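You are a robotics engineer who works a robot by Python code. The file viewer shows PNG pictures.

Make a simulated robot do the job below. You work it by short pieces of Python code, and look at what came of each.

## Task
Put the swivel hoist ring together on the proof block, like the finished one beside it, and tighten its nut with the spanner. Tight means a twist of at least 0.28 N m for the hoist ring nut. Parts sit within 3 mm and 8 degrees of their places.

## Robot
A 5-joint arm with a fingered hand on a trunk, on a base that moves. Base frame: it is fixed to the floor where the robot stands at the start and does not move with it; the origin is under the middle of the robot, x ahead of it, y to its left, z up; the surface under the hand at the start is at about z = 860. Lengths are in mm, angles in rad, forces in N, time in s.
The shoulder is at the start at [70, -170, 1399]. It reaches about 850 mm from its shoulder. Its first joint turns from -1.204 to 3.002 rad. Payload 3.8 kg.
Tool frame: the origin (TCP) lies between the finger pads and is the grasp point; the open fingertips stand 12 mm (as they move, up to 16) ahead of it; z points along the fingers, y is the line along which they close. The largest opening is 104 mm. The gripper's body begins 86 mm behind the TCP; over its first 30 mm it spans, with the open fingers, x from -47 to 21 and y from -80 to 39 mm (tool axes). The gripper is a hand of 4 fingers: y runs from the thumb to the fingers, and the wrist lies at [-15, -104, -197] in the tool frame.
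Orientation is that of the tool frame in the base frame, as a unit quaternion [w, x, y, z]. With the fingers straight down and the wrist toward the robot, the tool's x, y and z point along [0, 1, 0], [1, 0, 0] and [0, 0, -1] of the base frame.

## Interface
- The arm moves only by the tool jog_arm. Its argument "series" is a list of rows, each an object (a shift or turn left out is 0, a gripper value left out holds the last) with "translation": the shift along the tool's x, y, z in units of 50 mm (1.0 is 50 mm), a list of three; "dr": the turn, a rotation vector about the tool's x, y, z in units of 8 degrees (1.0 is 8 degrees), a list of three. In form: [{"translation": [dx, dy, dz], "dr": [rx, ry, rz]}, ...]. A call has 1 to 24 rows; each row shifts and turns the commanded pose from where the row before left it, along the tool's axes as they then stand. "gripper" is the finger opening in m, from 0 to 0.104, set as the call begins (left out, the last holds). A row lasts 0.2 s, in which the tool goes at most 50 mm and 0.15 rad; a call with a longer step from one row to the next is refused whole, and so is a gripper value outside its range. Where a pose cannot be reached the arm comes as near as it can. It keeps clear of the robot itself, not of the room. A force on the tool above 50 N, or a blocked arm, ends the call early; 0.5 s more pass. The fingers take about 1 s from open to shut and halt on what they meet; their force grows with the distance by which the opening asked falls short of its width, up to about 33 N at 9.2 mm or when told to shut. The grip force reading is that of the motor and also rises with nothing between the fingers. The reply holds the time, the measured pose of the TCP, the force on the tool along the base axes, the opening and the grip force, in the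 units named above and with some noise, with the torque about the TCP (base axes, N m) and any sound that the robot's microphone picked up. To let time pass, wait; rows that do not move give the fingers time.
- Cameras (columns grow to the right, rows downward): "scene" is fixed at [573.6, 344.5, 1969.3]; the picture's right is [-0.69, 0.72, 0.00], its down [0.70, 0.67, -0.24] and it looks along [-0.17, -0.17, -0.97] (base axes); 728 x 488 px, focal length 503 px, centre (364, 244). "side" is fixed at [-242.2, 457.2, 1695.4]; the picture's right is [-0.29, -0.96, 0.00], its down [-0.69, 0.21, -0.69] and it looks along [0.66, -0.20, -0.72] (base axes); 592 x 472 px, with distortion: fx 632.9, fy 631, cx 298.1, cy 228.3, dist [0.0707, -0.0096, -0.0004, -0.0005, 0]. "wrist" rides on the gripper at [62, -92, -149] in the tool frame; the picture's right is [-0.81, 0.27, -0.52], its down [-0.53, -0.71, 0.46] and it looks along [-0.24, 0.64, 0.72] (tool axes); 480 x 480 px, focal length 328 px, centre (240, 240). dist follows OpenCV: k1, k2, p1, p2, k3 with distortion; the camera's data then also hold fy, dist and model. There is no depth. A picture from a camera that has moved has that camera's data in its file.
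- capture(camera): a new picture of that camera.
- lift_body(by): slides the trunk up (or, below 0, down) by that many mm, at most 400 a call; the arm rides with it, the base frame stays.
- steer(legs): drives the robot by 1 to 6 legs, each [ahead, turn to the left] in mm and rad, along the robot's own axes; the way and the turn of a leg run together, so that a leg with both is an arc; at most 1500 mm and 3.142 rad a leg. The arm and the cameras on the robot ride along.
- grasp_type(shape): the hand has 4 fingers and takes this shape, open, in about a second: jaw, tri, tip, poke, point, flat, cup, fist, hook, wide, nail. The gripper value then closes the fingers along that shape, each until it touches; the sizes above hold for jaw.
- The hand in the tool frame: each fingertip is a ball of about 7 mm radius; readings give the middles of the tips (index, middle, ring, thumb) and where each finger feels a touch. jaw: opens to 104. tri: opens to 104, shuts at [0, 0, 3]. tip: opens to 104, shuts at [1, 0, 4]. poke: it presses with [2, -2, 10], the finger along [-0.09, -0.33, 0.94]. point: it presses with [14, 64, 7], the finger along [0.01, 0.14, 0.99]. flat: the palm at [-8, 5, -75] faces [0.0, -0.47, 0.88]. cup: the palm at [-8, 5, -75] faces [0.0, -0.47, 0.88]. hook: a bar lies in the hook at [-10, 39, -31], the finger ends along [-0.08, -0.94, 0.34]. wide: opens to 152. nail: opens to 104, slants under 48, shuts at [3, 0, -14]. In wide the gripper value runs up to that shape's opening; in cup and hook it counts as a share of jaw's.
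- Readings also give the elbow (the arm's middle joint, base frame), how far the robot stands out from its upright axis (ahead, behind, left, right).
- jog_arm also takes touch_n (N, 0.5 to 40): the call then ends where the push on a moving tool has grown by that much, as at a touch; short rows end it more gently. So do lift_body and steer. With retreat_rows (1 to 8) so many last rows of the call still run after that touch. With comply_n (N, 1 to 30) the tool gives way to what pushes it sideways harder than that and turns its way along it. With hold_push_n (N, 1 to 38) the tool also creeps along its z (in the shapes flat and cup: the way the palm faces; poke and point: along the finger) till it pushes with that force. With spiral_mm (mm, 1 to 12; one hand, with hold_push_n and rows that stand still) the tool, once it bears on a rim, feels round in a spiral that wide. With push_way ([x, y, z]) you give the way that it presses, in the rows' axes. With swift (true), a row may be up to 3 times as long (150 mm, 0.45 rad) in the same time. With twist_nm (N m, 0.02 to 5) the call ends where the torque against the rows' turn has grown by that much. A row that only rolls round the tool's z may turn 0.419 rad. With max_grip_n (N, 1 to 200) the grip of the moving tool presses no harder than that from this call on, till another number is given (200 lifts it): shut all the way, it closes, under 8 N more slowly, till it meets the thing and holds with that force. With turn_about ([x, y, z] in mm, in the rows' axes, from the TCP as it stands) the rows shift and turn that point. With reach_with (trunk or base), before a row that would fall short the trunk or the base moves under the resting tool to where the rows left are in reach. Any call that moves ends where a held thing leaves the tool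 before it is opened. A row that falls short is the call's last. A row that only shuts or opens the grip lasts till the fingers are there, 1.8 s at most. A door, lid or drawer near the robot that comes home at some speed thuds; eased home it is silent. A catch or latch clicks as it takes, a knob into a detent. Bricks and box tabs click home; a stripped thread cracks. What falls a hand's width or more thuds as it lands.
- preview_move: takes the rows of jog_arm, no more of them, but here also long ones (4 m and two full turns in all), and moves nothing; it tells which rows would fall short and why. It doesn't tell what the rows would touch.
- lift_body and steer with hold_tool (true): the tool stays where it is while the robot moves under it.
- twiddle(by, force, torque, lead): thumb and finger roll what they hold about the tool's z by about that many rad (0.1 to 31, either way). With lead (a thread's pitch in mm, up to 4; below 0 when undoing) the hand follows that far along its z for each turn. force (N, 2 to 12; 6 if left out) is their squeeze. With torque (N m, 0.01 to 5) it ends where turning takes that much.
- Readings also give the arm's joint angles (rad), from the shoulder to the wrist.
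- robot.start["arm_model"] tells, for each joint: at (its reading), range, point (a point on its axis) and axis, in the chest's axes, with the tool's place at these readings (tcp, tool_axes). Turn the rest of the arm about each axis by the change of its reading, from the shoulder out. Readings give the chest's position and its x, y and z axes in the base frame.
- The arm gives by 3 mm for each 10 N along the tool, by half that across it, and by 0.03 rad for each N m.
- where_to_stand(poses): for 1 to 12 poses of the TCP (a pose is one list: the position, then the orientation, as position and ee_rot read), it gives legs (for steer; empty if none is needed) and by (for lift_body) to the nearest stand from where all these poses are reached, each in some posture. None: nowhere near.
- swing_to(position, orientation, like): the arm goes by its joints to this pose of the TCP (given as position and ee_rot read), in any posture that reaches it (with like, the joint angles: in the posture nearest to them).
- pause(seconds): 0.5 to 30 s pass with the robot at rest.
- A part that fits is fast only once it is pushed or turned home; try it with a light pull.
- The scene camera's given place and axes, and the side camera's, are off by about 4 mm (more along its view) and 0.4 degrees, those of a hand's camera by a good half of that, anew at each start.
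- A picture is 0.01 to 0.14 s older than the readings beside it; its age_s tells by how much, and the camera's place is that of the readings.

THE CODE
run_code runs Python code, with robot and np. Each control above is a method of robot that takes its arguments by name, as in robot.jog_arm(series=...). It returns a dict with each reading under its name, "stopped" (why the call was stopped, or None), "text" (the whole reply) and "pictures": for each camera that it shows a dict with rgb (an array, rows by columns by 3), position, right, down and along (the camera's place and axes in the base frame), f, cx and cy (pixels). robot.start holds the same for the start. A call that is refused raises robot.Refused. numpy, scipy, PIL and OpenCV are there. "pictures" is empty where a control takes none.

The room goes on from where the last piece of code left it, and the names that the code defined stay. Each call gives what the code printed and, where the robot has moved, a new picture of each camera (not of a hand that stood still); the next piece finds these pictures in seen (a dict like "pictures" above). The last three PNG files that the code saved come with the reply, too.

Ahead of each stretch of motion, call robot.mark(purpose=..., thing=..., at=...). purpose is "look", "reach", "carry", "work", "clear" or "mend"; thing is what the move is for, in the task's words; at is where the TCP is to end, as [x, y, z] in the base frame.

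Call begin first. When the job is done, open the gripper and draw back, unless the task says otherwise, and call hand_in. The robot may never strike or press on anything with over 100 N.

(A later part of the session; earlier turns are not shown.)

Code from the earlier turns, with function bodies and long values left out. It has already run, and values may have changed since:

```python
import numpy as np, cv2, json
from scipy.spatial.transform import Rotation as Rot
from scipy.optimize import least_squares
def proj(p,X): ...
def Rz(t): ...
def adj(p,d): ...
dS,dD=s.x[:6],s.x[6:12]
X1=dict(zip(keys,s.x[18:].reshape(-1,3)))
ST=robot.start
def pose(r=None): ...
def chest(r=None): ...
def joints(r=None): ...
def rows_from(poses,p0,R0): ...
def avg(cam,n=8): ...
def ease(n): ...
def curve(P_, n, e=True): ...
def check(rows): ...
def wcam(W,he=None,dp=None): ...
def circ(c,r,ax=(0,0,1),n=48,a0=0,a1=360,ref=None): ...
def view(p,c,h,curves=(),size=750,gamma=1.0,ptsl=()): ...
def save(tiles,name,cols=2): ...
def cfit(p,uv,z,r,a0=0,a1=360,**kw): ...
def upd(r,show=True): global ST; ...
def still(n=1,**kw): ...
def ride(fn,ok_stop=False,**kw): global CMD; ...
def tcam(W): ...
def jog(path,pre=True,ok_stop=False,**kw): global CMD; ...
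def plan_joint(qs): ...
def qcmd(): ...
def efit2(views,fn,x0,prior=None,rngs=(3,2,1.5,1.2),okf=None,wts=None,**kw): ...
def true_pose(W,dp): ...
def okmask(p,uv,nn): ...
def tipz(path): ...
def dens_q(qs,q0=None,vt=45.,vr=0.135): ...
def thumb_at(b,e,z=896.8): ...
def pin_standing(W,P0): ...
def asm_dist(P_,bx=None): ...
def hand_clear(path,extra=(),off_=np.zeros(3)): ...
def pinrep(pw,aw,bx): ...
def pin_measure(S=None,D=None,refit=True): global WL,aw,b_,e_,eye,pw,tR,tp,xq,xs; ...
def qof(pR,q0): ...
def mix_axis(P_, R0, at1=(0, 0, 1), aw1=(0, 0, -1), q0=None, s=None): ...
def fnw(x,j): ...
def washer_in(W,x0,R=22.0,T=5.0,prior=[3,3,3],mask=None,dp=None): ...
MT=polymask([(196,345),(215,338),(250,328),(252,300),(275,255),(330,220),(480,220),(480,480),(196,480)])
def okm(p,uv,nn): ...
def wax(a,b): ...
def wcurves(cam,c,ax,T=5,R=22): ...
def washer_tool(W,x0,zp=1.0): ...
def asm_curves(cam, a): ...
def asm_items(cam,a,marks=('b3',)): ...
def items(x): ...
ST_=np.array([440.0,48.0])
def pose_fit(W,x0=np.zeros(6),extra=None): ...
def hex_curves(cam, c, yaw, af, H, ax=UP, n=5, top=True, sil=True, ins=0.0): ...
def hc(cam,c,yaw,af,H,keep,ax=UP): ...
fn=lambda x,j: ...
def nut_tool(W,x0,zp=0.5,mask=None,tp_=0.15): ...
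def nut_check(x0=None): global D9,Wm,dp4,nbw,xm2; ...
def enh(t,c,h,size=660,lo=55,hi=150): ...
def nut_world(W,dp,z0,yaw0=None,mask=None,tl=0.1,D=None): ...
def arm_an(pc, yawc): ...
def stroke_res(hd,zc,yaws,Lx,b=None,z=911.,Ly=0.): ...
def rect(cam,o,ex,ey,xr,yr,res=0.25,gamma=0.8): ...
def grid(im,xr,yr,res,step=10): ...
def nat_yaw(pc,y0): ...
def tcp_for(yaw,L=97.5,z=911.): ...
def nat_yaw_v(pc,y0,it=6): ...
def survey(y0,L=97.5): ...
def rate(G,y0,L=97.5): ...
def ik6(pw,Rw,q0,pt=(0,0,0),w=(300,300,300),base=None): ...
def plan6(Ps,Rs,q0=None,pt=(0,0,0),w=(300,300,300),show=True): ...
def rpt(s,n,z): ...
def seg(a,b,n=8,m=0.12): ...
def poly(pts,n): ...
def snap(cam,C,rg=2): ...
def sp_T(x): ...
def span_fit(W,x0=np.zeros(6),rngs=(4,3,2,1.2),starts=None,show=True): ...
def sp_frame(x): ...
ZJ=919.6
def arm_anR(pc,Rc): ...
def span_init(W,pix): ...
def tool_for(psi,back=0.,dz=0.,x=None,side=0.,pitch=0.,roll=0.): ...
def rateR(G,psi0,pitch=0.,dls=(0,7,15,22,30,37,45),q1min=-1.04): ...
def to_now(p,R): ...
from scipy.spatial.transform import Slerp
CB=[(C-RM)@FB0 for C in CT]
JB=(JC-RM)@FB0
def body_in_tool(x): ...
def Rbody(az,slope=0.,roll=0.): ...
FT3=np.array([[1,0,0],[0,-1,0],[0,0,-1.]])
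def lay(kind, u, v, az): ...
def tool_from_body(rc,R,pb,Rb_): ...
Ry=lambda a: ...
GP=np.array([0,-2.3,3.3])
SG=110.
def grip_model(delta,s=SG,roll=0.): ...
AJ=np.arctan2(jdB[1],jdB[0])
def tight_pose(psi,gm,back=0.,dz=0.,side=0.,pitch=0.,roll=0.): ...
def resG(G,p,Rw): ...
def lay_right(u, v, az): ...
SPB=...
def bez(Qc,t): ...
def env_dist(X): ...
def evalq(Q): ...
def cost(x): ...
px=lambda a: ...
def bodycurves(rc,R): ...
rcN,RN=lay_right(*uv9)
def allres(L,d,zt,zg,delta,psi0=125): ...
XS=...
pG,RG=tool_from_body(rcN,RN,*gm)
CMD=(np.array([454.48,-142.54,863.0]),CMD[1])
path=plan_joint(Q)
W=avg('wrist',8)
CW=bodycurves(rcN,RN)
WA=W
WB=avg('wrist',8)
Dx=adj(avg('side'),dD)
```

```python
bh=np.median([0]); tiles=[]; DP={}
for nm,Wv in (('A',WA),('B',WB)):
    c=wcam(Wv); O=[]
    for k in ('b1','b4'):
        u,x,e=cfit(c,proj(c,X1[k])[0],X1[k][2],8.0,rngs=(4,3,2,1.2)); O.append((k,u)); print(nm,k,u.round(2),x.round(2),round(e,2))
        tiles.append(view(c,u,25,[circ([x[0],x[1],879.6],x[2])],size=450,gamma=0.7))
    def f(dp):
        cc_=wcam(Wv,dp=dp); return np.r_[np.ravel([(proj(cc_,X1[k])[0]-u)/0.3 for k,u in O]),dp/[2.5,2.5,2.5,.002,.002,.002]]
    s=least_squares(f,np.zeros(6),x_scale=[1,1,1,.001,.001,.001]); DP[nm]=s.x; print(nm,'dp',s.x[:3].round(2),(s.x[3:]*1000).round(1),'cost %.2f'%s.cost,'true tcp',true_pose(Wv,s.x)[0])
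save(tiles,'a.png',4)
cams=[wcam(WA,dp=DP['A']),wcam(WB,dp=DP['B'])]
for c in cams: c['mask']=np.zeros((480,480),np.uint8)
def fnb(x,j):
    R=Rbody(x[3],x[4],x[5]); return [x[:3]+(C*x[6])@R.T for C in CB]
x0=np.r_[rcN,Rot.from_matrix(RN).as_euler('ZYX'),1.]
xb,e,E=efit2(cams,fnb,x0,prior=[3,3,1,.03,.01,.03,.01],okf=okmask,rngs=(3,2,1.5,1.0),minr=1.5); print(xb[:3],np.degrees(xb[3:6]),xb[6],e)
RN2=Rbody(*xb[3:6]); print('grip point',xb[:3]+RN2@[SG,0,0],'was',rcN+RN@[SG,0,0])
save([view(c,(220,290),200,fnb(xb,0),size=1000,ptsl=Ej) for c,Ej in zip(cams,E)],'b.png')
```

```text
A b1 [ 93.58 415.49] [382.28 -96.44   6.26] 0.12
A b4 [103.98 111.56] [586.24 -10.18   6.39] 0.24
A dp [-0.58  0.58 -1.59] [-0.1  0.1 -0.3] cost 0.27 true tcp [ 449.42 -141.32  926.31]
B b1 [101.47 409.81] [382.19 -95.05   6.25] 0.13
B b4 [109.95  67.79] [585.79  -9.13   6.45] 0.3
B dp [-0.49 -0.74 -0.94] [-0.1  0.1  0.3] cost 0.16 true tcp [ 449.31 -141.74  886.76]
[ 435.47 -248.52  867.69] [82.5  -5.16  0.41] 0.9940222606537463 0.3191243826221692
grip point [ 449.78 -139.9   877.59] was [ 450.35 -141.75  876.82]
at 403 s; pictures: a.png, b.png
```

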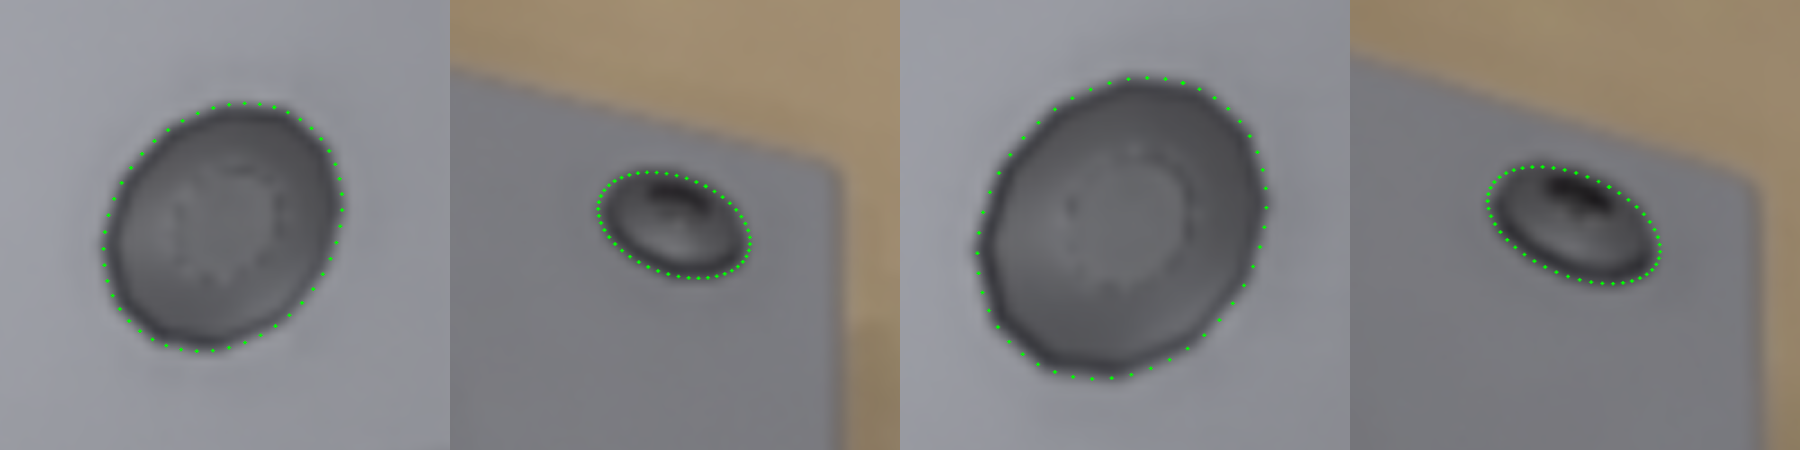

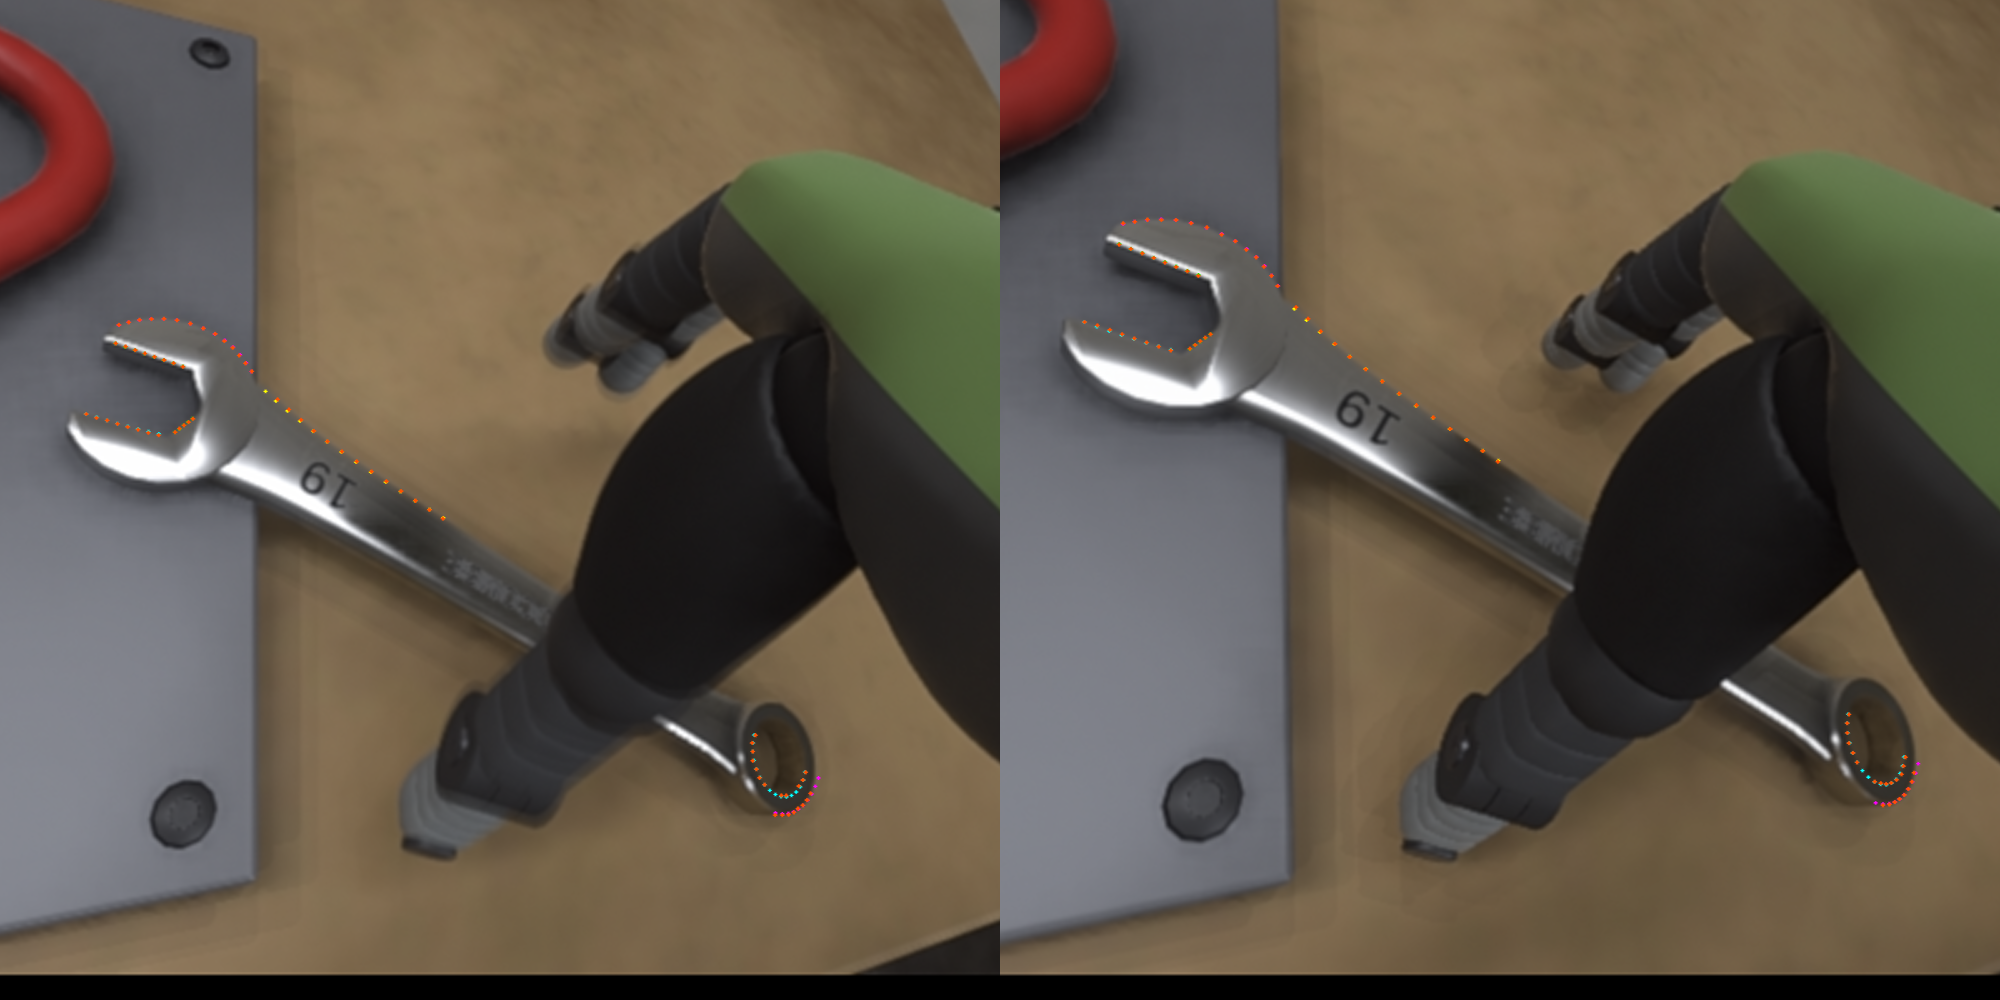

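```python
KS=0.995; CB2=[C*KS for C in CB]; JB2=JB*KS
RN3=Rbody(xb[3],xb[4],np.radians(1.5)); gB=np.array([SG*KS,-2.3,0]); gW=xb[:3]+RN3@gB; gW[2]=877.1
RH=RN3@Rz(np.radians(-1.2))   # handle axes
pt_,Rt_=true_pose(WB,DP['B']); print('handle centre in tool',Rt_.T@(gW-pt_),'handle rot in tool',np.degrees(Rot.from_matrix(FT3.T@Rt_.T@RH).as_euler('ZYX')))
print('actual vs cmd rot',np.degrees(Rot.from_matrix(CMD[1].T@Rt_).as_rotvec()))
Rtg=RH@FT3.T; dR=CMD[1].T@Rt_
ptg=gW-Rtg@GP; print('true target',ptg,'delta',ptg-pt_)
q,e,d=ik6(CMD[0]+ptg-pt_,Rtg@dR.T,qcmd()); print(q,e,qcmd())
```

```text
handle centre in tool [0.53 2.95 9.62] handle rot in tool [-1.87 -0.65 -0.93]
actual vs cmd rot [-0.51 -0.72  0.13]
true target [ 454.31 -141.39  880.32] delta [ 5.    0.35 -6.44]
[-0.95  0.87  1.85 -1.13  2.42] [ 0.31 -0.27  0.17] [-0.98  0.9   1.88 -1.12  2.43]
at 403 s; pictures: none, as the robot has not moved
```

```python
q0=qcmd(); path=plan_joint([q0+(q-q0)*t for t in (0.35,0.75,1.0,1.0)])
r=jog(path,gripper=0.036)
WC=avg('wrist',8); Dx=adj(avg('side'),dD)
def bolt_pose(Wv,keys=('b1','b4')):
    c=wcam(Wv); O=[(k,cfit(c,proj(c,X1[k])[0],X1[k][2],6.4,rngs=(4,3,2,1.2))[0]) for k in keys]
    def f(dp):
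        cc_=wcam(Wv,dp=dp); return np.r_[np.ravel([(proj(cc_,X1[k])[0]-u)/0.3 for k,u in O]),dp/[2.5,2.5,2.5,.002,.002,.002]]
    s=least_squares(f,np.zeros(6),x_scale=[1,1,1,.001,.001,.001]); print('dp',s.x[:3].round(2),(s.x[3:]*1000).round(1),'cost %.2f'%s.cost,'true tcp',true_pose(Wv,s.x)[0]); return s.x
dpC=bolt_pose(WC); pt_,Rt_=true_pose(WC,dpC)
print('handle centre in tool',Rt_.T@(gW-pt_),'handle rot in tool',np.degrees(Rot.from_matrix(FT3.T@Rt_.T@RH).as_euler('ZYX')))
T=[pt_+Rt_@np.array(t) for t in ST['fingertips']]
save([view(wcam(WC,dp=dpC),(220,280),200,fnb(xb,0)+[np.array(T)],size=1000),view(Dx,proj(Dx,gW)[0],45,[np.array(T)],size=1000)],'b.png')
```

```text
clock: 406.7 | position: [453.8, -142.1, 881.6] | force: [0.1, -0.2, 0.5] | ft_torque: [0.01, 0.01, -0.02] | grip_width: 34.5 | gripper_force: 0.0 | fingertips: [[9.1, 25.0, 4.3], [-8.3, 24.4, 4.4], [-24.4, -6.7, -55.1], [-0.2, -25.4, 2.8]] | joint angles: [-0.942, 0.864, 0.0, 1.866, 0.0, -1.154, 2.412]
   cmd [ 459.63 -143.28  879.05] fk [ 455.82 -141.02  881.9 ] yaw -8.6
dp [ 0.63  0.25 -1.05] [-0.1  0.2  1.2] cost 0.35 true tcp [ 454.43 -141.85  880.55]
handle centre in tool [ 0.42 -2.44  3.6 ] handle rot in tool [ 0.01 -0.03 -0.66]
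at 407 s; pictures: scene, wrist, side, b.png
```

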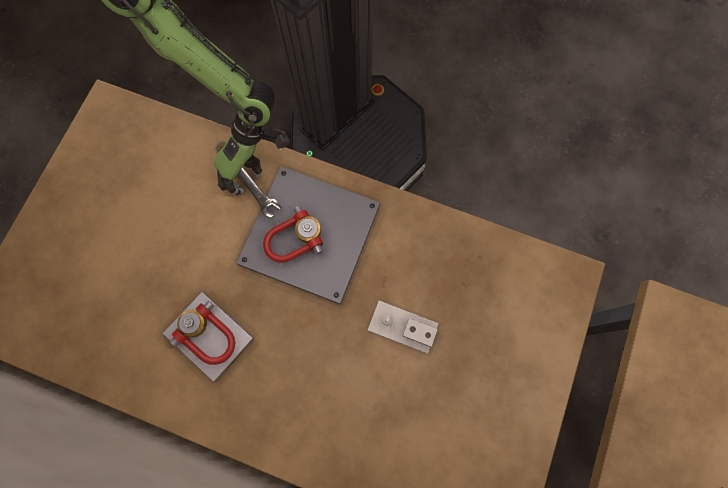

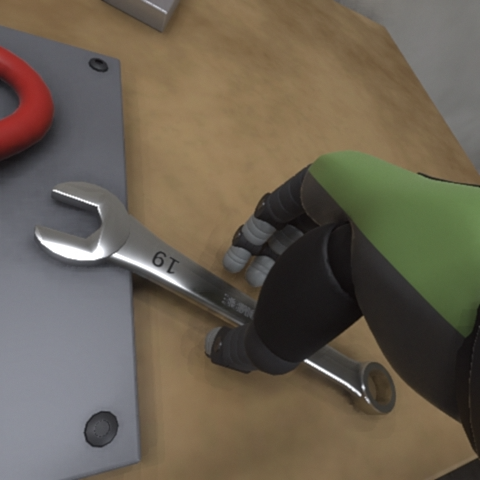

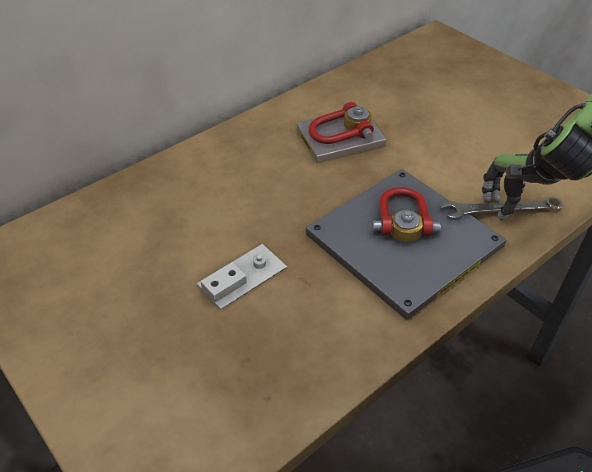

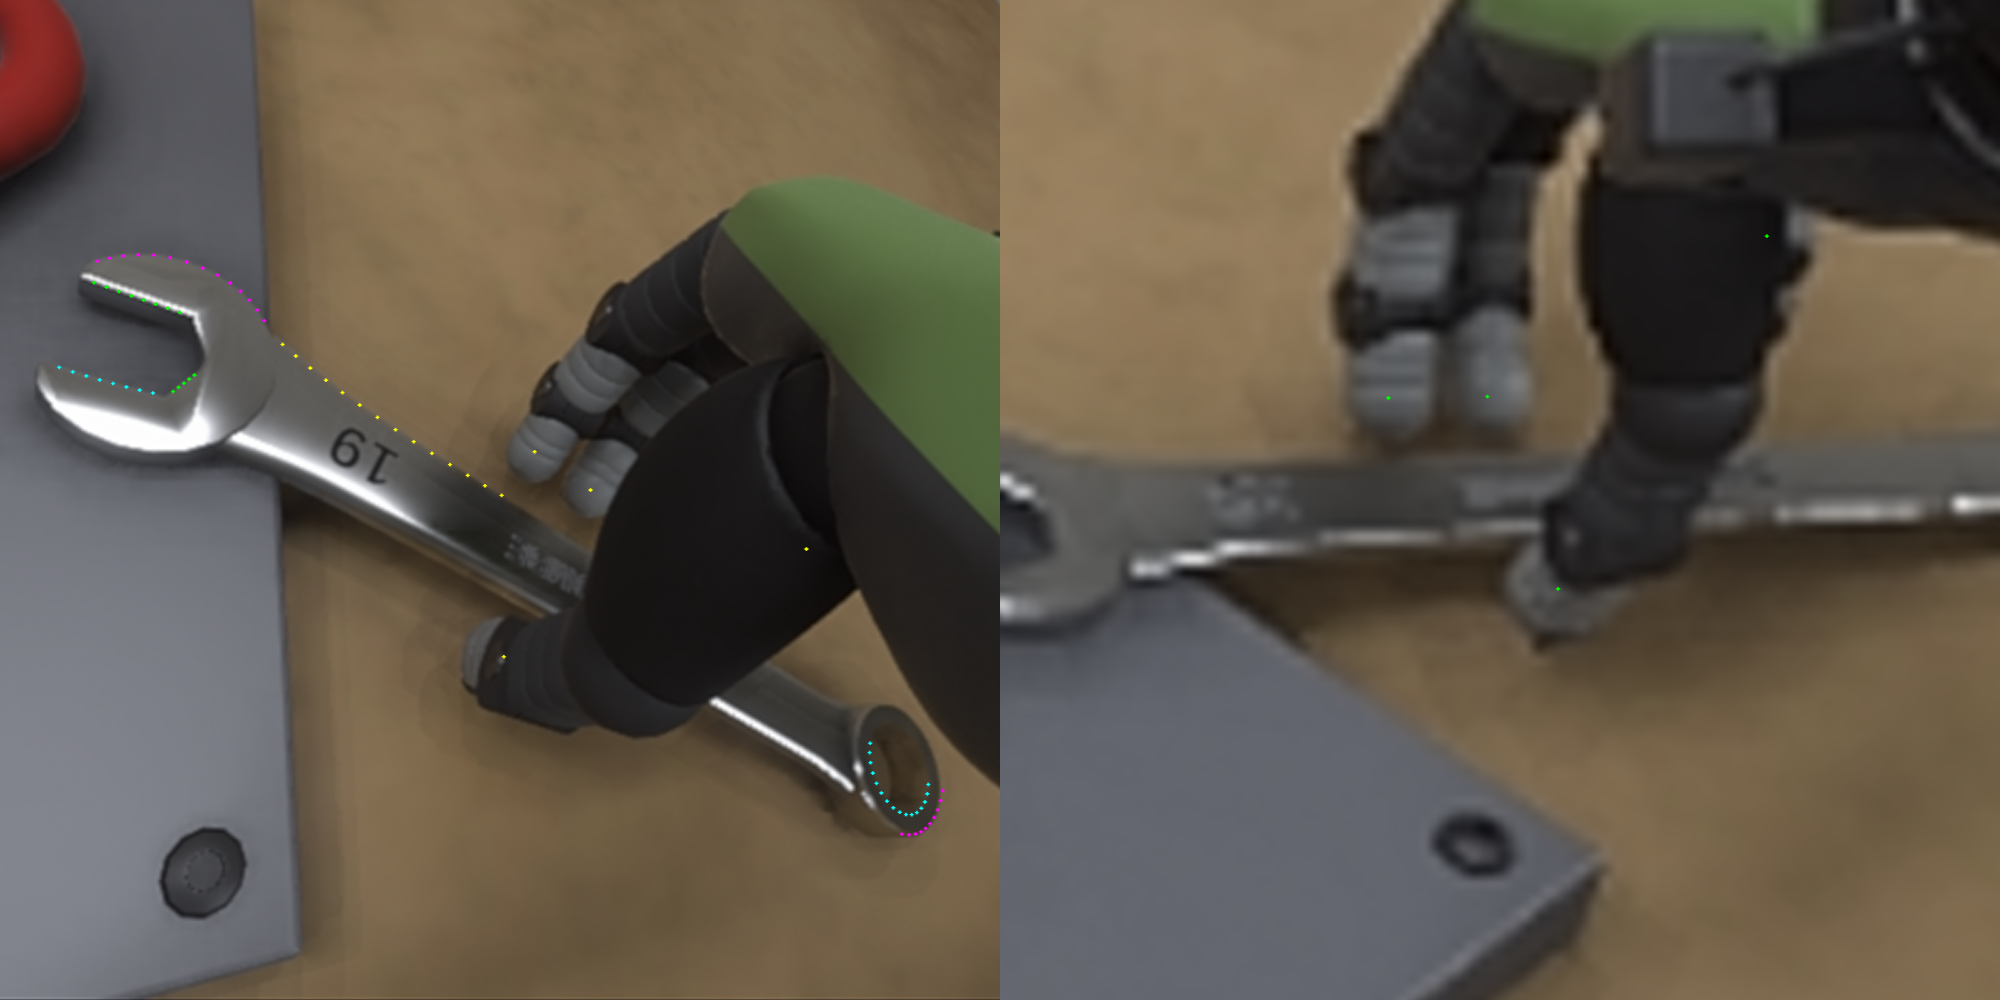

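```python
r=still(3,gripper=0.0,max_grip_n=7)
WD=avg('wrist',8); Dx=adj(avg('side'),dD); dpD=bolt_pose(WD); pt_,Rt_=true_pose(WD,dpD)
T=[pt_+Rt_@np.array(t) for t in ST['fingertips']]
save([view(wcam(WD,dp=dpD),(220,280),200,fnb(xb,0)+[np.array(T)],size=1000),view(Dx,proj(Dx,gW)[0],45,[np.array(T)],size=1000)],'b.png')
```

```text
clock: 408.4 | position: [453.8, -141.8, 881.7] | force: [0.3, 1.0, -0.3] | mean force: [0.08, 0.36, 0.14] | ft_torque: [0.03, 0.0, 0.01] | grip_width: 14.8 | gripper_force: 7.3 | fingertips: [[8.6, 13.3, 4.7], [-8.3, 13.8, 3.7], [-25.6, -6.7, -59.9], [-0.3, -18.3, 3.5]] | touch: [[9.2, 7.5, 4.2], [-8.3, 8.7, 3.8], -, [0.3, -11.7, 2.9]] | joint angles: [-0.942, 0.864, 0.0, 1.866, 0.0, -1.154, 2.412]
dp [ 0.64  0.2  -1.44] [-0.2  0.2  1.3] cost 0.47 true tcp [ 454.44 -141.6   880.26]
at 408 s; pictures: scene, wrist, side, b.png
```

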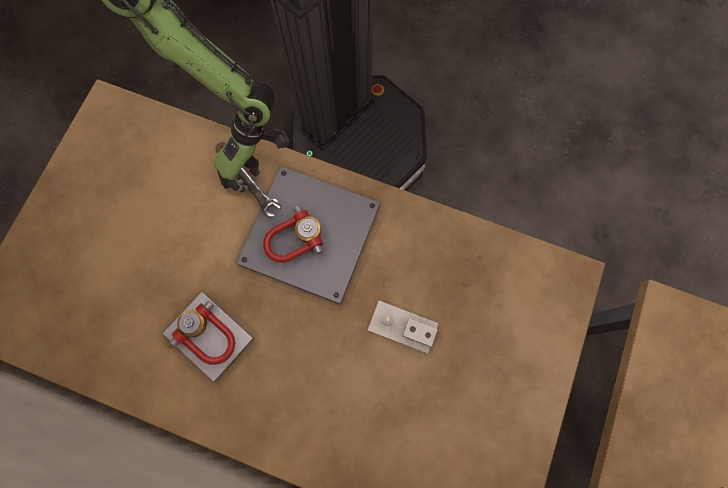

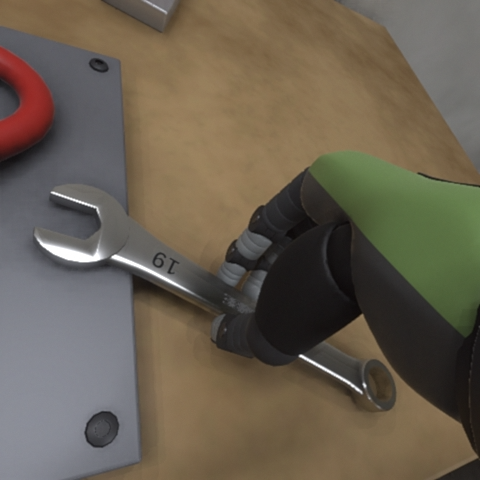

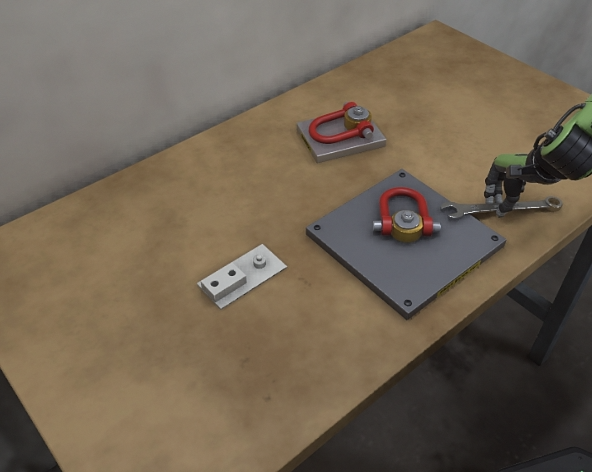

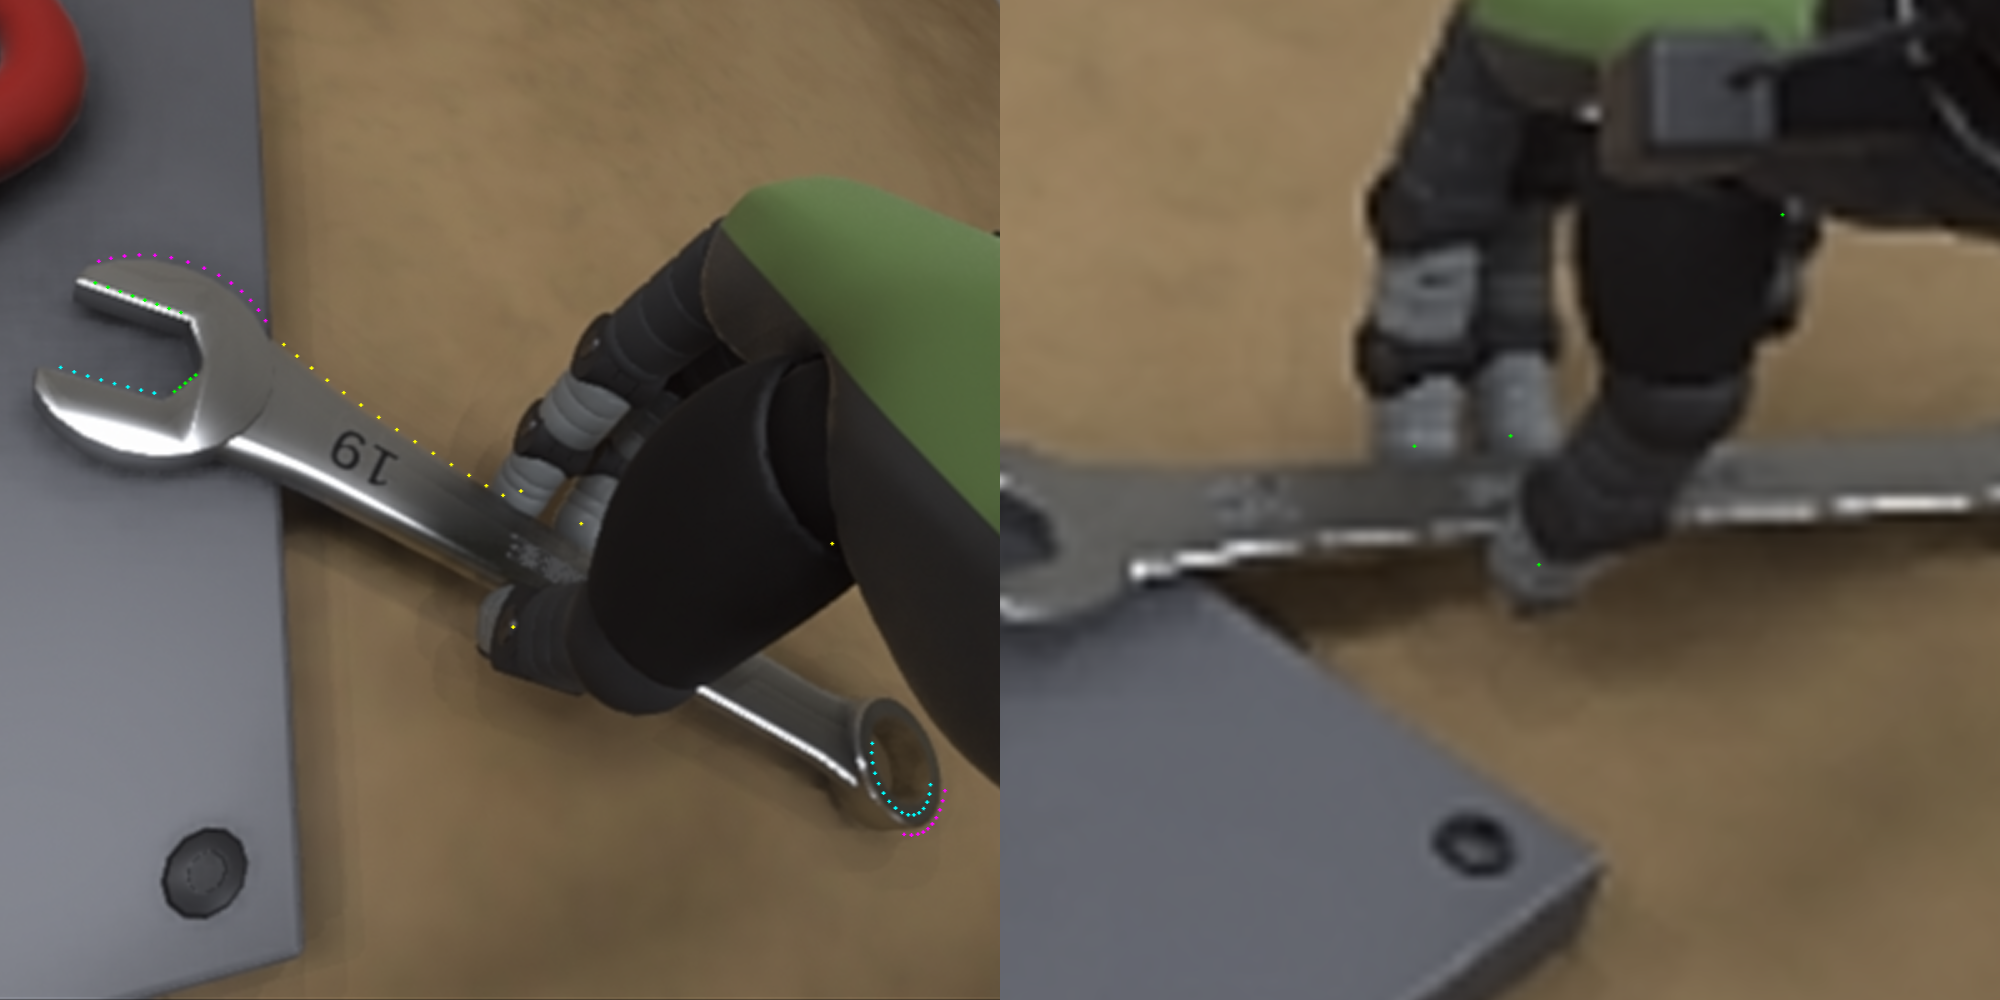

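```python
def hand_fit(W,x0=None,rngs=(4,3,2,1.2),show=True,pri=(1.5,.7,.7,.08,.08,.1)):
    # x: handle grip point in tool (3), az, slope, roll of the body relative to the square grip
    t=tcam(W); t['mask']=MT
    def gmx(x):
        R=FT3@Rbody(*x[3:6]); return x[:3]-R@gB,R
    def fn(x,j):
        p,R=gmx(x); return [p+C@R.T for C in CB2]
    xr=np.r_[0.4,-2.3,3.6,np.radians(1.2),0,0] if x0 is None else x0
    x,e,E=efit2([t],fn,xr,prior=list(pri),okf=okmask,rngs=rngs,minr=1.5); p,R=gmx(x)
    if show: print('grip pt',x[:3],'az,slope,roll',np.degrees(x[3:]),'rms %.2f n %d'%(e,len(E[0])),'jaw in tool',p+R@JB2)
    return x,(p,R),view(t,(220,280),200,fn(x,0),size=900,gamma=0.8,ptsl=E[0])
MT=np.zeros((480,480),np.uint8); cv2.fillPoly(MT,[np.array([[215,270],[240,215],[310,150],[480,170],[480,440],[400,350],[345,320],[290,372],[208,350]])],1)
xh0,gm0,im0=hand_fit(WD)
r=still(1,gripper=0.0,max_grip_n=10)
robot.mark(purpose='carry',thing='spanner',at=[float(v) for v in tight_pose(np.radians(125),gm0,back=32)[0]])
ride(robot.lift_body,by=38.)
WE=avg('wrist',8); xh1,gm1,im1=hand_fit(WE,xh0); save([im0,im1],'b.png')
```

```text
grip pt [ 0.7  -1.2   6.16] az,slope,roll [ 0.97  0.84 -2.39] rms 0.51 n 63 jaw in tool [91.21 -5.03  7.59]
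clock: 409.0 | position: [453.9, -141.9, 881.6] | force: [-0.1, 0.3, 0.3] | mean force: [-0.23, 0.14, -0.27] | ft_torque: [0.04, -0.01, 0.02] | grip_width: 14.6 | gripper_force: 9.9 | fingertips: [[8.6, 12.3, 5.3], [-9.3, 12.5, 3.8], [-24.6, -5.8, -65.1], [-0.4, -16.1, 2.7]] | touch: [[9.4, 7.8, 5.2], [-8.9, 8.2, 2.5], -, [0.3, -11.7, 2.9]] | joint angles: [-0.942, 0.864, 0.0, 1.866, 0.0, -1.154, 2.412]
clock: 410.1 | position: [455.1, -142.1, 919.5] | force: [0.1, 0.3, -2.3] | ft_torque: [0.02, -0.01, 0.0] | grip_width: 13.7 | gripper_force: 9.9 | fingertips: [[8.4, 13.0, 5.6], [-9.0, 13.1, 4.0], [-25.7, -3.7, -65.6], [-0.4, -16.1, 2.7]] | touch: [[8.6, 7.6, 4.8], [-9.0, 7.7, 3.9], -, [-0.9, -11.8, 3.0]] | joint angles: [-0.962, 0.883, 0.0, 1.887, 0.0, -1.164, 2.436]
   chest [ -31.  -262.  1471.9] heading 90.10 cmd [ 460.03 -143.28  911.15] fk [ 456.04 -142.08  919.29]
grip pt [ 0.46 -2.11  4.  ] az,slope,roll [ 2.12  0.59 -0.3 ] rms 0.39 n 64 jaw in tool [90.89 -7.76  4.95]
at 410 s; pictures: scene, wrist, side, b.png
```

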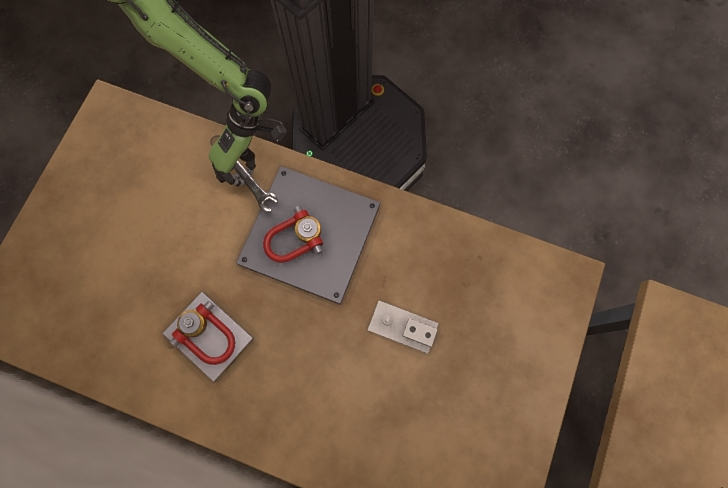

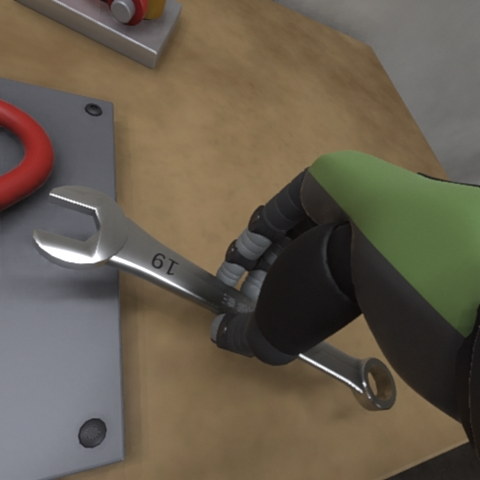

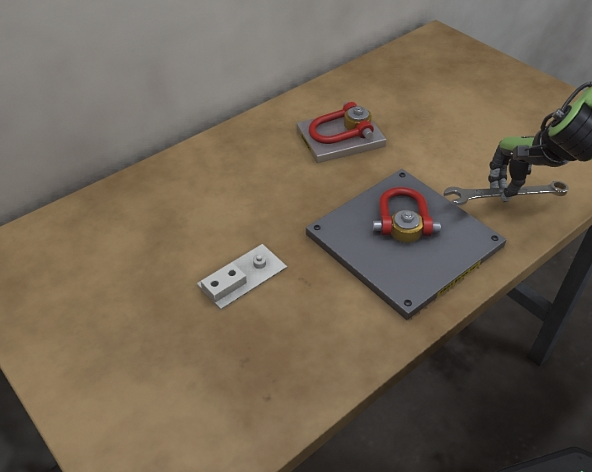

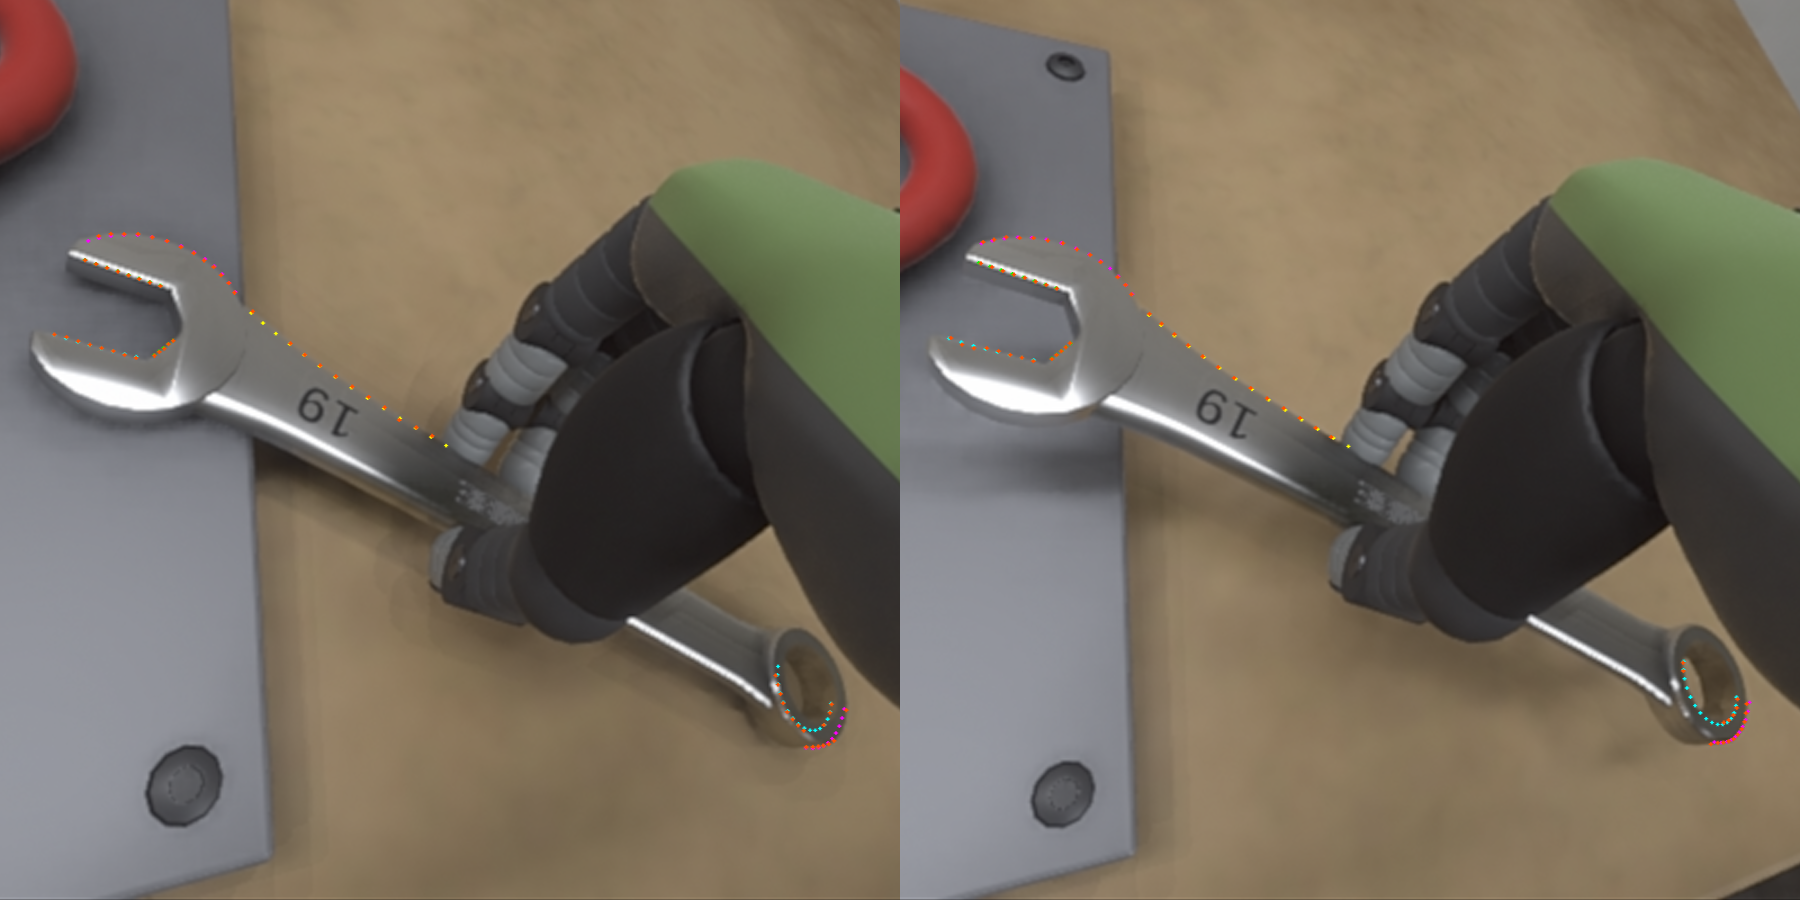

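```python
def tight_pose(psi,gm,back=0.,dz=0.,side=0.,pitch=0.,roll=0.):
    R=Rbody(psi-AJ,pitch,roll); jc=np.r_[ST_,ZJ+dz]-back*Rz(psi)[:,0]+side*Rz(psi)[:,1]
    return tool_from_body(jc-R@JB2,R,*gm)
dpE=bolt_pose(WE); pt_,Rt_=true_pose(WE,dpE)
CMD=(np.array([CMD[0][0],CMD[0][1],913.9]),CMD[1]); q,e,d=ik6(CMD[0],CMD[1],joints()); print('cmd on manifold',e,q)
off=pt_-CMD[0]; dR=CMD[1].T@Rt_; print('off',off,np.degrees(Rot.from_matrix(dR).as_rotvec()))
jt=gm1[0]+gm1[1]@JB2
q=qcmd()
for psi,back in [(125,36),(125,15),(125,0),(115,0),(105,0),(95,0),(85,0),(75,0),(65,0)]:
    p,Rw=tight_pose(np.radians(psi),gm1,back=back,dz=0.6); q,e,d=ik6(p+Rw@jt-off*0.8,Rw,q,pt=jt); print(psi,back,p.round(0),q.round(2),e.round(1))
pT,RT=tight_pose(np.radians(125),gm1,back=36,dz=3.5)
j0=CMD[0]+CMD[1]@jt; j1=pT+RT@jt-off*0.8; n=8
P_=curve([j0,j0+[12,25,5],j1-20*Rz(np.radians(125))[:,0]+[0,0,3],j1],n); sl=Slerp([0,1],Rot.from_matrix([CMD[1],RT]))
path,qs=plan6(P_,[sl(t).as_matrix() for t in ease(n)],pt=jt)
SPT=gm1[0]+SPB@gm1[1].T
for (p,R),q in zip(path,qs):
    X=p+off*0.8+SPT@R.T; a,b=env_dist(X); print(p.round(0),q.round(2),'asm %.0f floor %.0f'%(a.min(),b.min()))
print(check(rows_from(path,*CMD)))
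```

```text
dp [ 0.07  0.29 -1.37] [-0.1  0.2  1.4] cost 0.49 true tcp [ 455.17 -141.81  918.13]
cmd on manifold [-0.09  0.08 -0.05] [-0.96  0.88  1.86 -1.13  2.43]
off [-4.85  1.48  4.23] [-0.38 -0.22 -0.13]
125 36 [496. -65. 924.] [-0.84  0.98  1.73 -0.92  2.  ] [-0.4  0.2 -0.1]
125 15 [484. -48. 924.] [-0.77  0.93  1.75 -0.98  1.93] [-0.7  0.3 -0.1]
125 0 [476. -36. 924.] [-0.73  0.9   1.76 -1.02  1.88] [-0.8  0.3 -0. ]
115 0 [461. -41. 924.] [-0.67  0.82  1.8  -1.19  1.95] [-1.   0.4 -0. ]
105 0 [445. -43. 924.] [-0.61  0.75  1.82 -1.36  2.01] [-1.   0.4 -0. ]
95 0 [429. -43. 924.] [-0.53  0.68  1.83 -1.52  2.07] [-1.   0.4 -0. ]
85 0 [413. -39. 924.] [-0.45  0.62  1.82 -1.66  2.15] [-1.   0.4 -0. ]
75 0 [399. -33. 924.] [-0.37  0.56  1.79 -1.79  2.24] [-1.2  0.6 -0.1]
65 0 [385. -25. 924.] [-0.28  0.51  1.74 -1.9   2.34] [-1.7  1.  -0.2]
orient. resid [[-0.2, 0.1, -0.1], [-0.2, 0.2, -0.1], [-0.3, 0.3, -0.1], [-0.4, 0.3, -0.1], [-0.5, 0.3, -0.1], [-0.5, 0.3, -0.1], [-0.5, 0.3, -0.1], [-0.5, 0.3, -0.1]]
[ 466. -138.  915.] [-0.96  0.9   1.85 -1.11  2.41] asm 30 floor 37
[ 474. -130.  917.] [-0.95  0.92  1.83 -1.08  2.37] asm 26 floor 38
[ 482. -119.  919.] [-0.94  0.95  1.81 -1.05  2.33] asm 24 floor 40
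[ 490. -107.  921.] [-0.93  0.97  1.8  -1.01  2.27] asm 23 floor 41
[495. -95. 922.] [-0.91  0.98  1.78 -0.98  2.2 ] asm 19 floor 41
[499. -83. 923.] [-0.89  0.99  1.76 -0.96  2.13] asm 11 floor 41
[500. -73. 923.] [-0.87  0.99  1.75 -0.94  2.07] asm 7 floor 41
[500. -67. 923.] [-0.85  0.99  1.74 -0.92  2.02] asm 6 floor 40
True
at 410 s; pictures: scene, wrist, side
```

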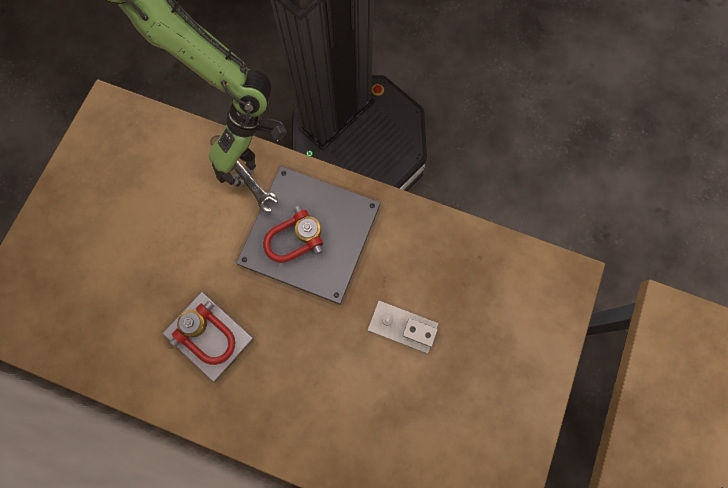

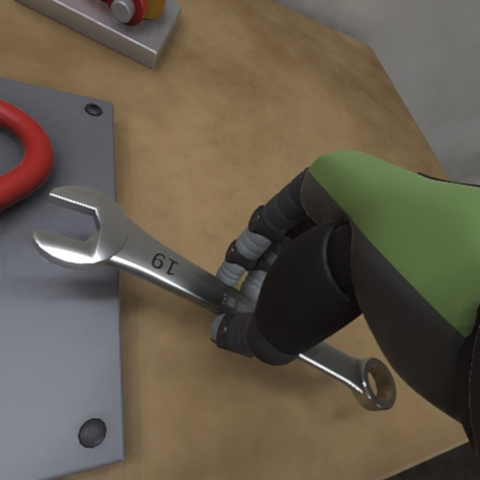

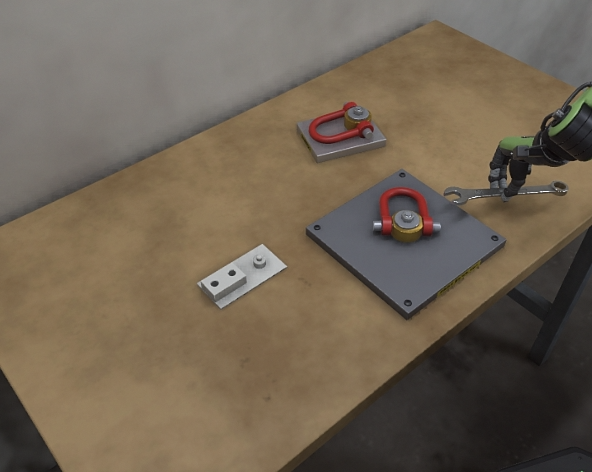

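```python
robot.mark(purpose='carry',thing='spanner',at=[float(v) for v in pT])
r=jog(path)
WF=avg('wrist',8); xh2,gm2,im2=hand_fit(WF,xh1); Dx=adj(avg('side'),dD); Sx=adj(avg('scene'),dS)
save([im2,view(Dx,proj(Dx,np.r_[ST_,920])[0]+[20,0],50,size=900)],'b.png')
```

```text
clock: 412.1 | position: [495.5, -65.0, 927.7] | force: [0.3, -0.1, -1.6] | ft_torque: [0.02, 0.03, -0.01] | grip_width: 13.7 | gripper_force: 9.6 | fingertips: [[8.4, 13.0, 5.6], [-9.0, 13.1, 4.0], [-25.7, -3.7, -65.6], [-0.4, -16.1, 2.7]] | touch: [[9.0, 8.4, 3.2], [-9.3, 7.6, 4.1], -, [-0.1, -12.0, 3.5]] | joint angles: [-0.852, 0.993, 0.0, 1.768, 0.0, -0.958, 2.023]
   cmd [500.37 -66.62 923.34] fk [493.91 -65.35 926.96] yaw 18.0
grip pt [ 0.21 -2.39  3.15] az,slope,roll [ 2.59 -0.26  0.67] rms 0.40 n 72 jaw in tool [90.6  -8.79  2.71]
at 412 s; pictures: scene, wrist, side, b.png
```

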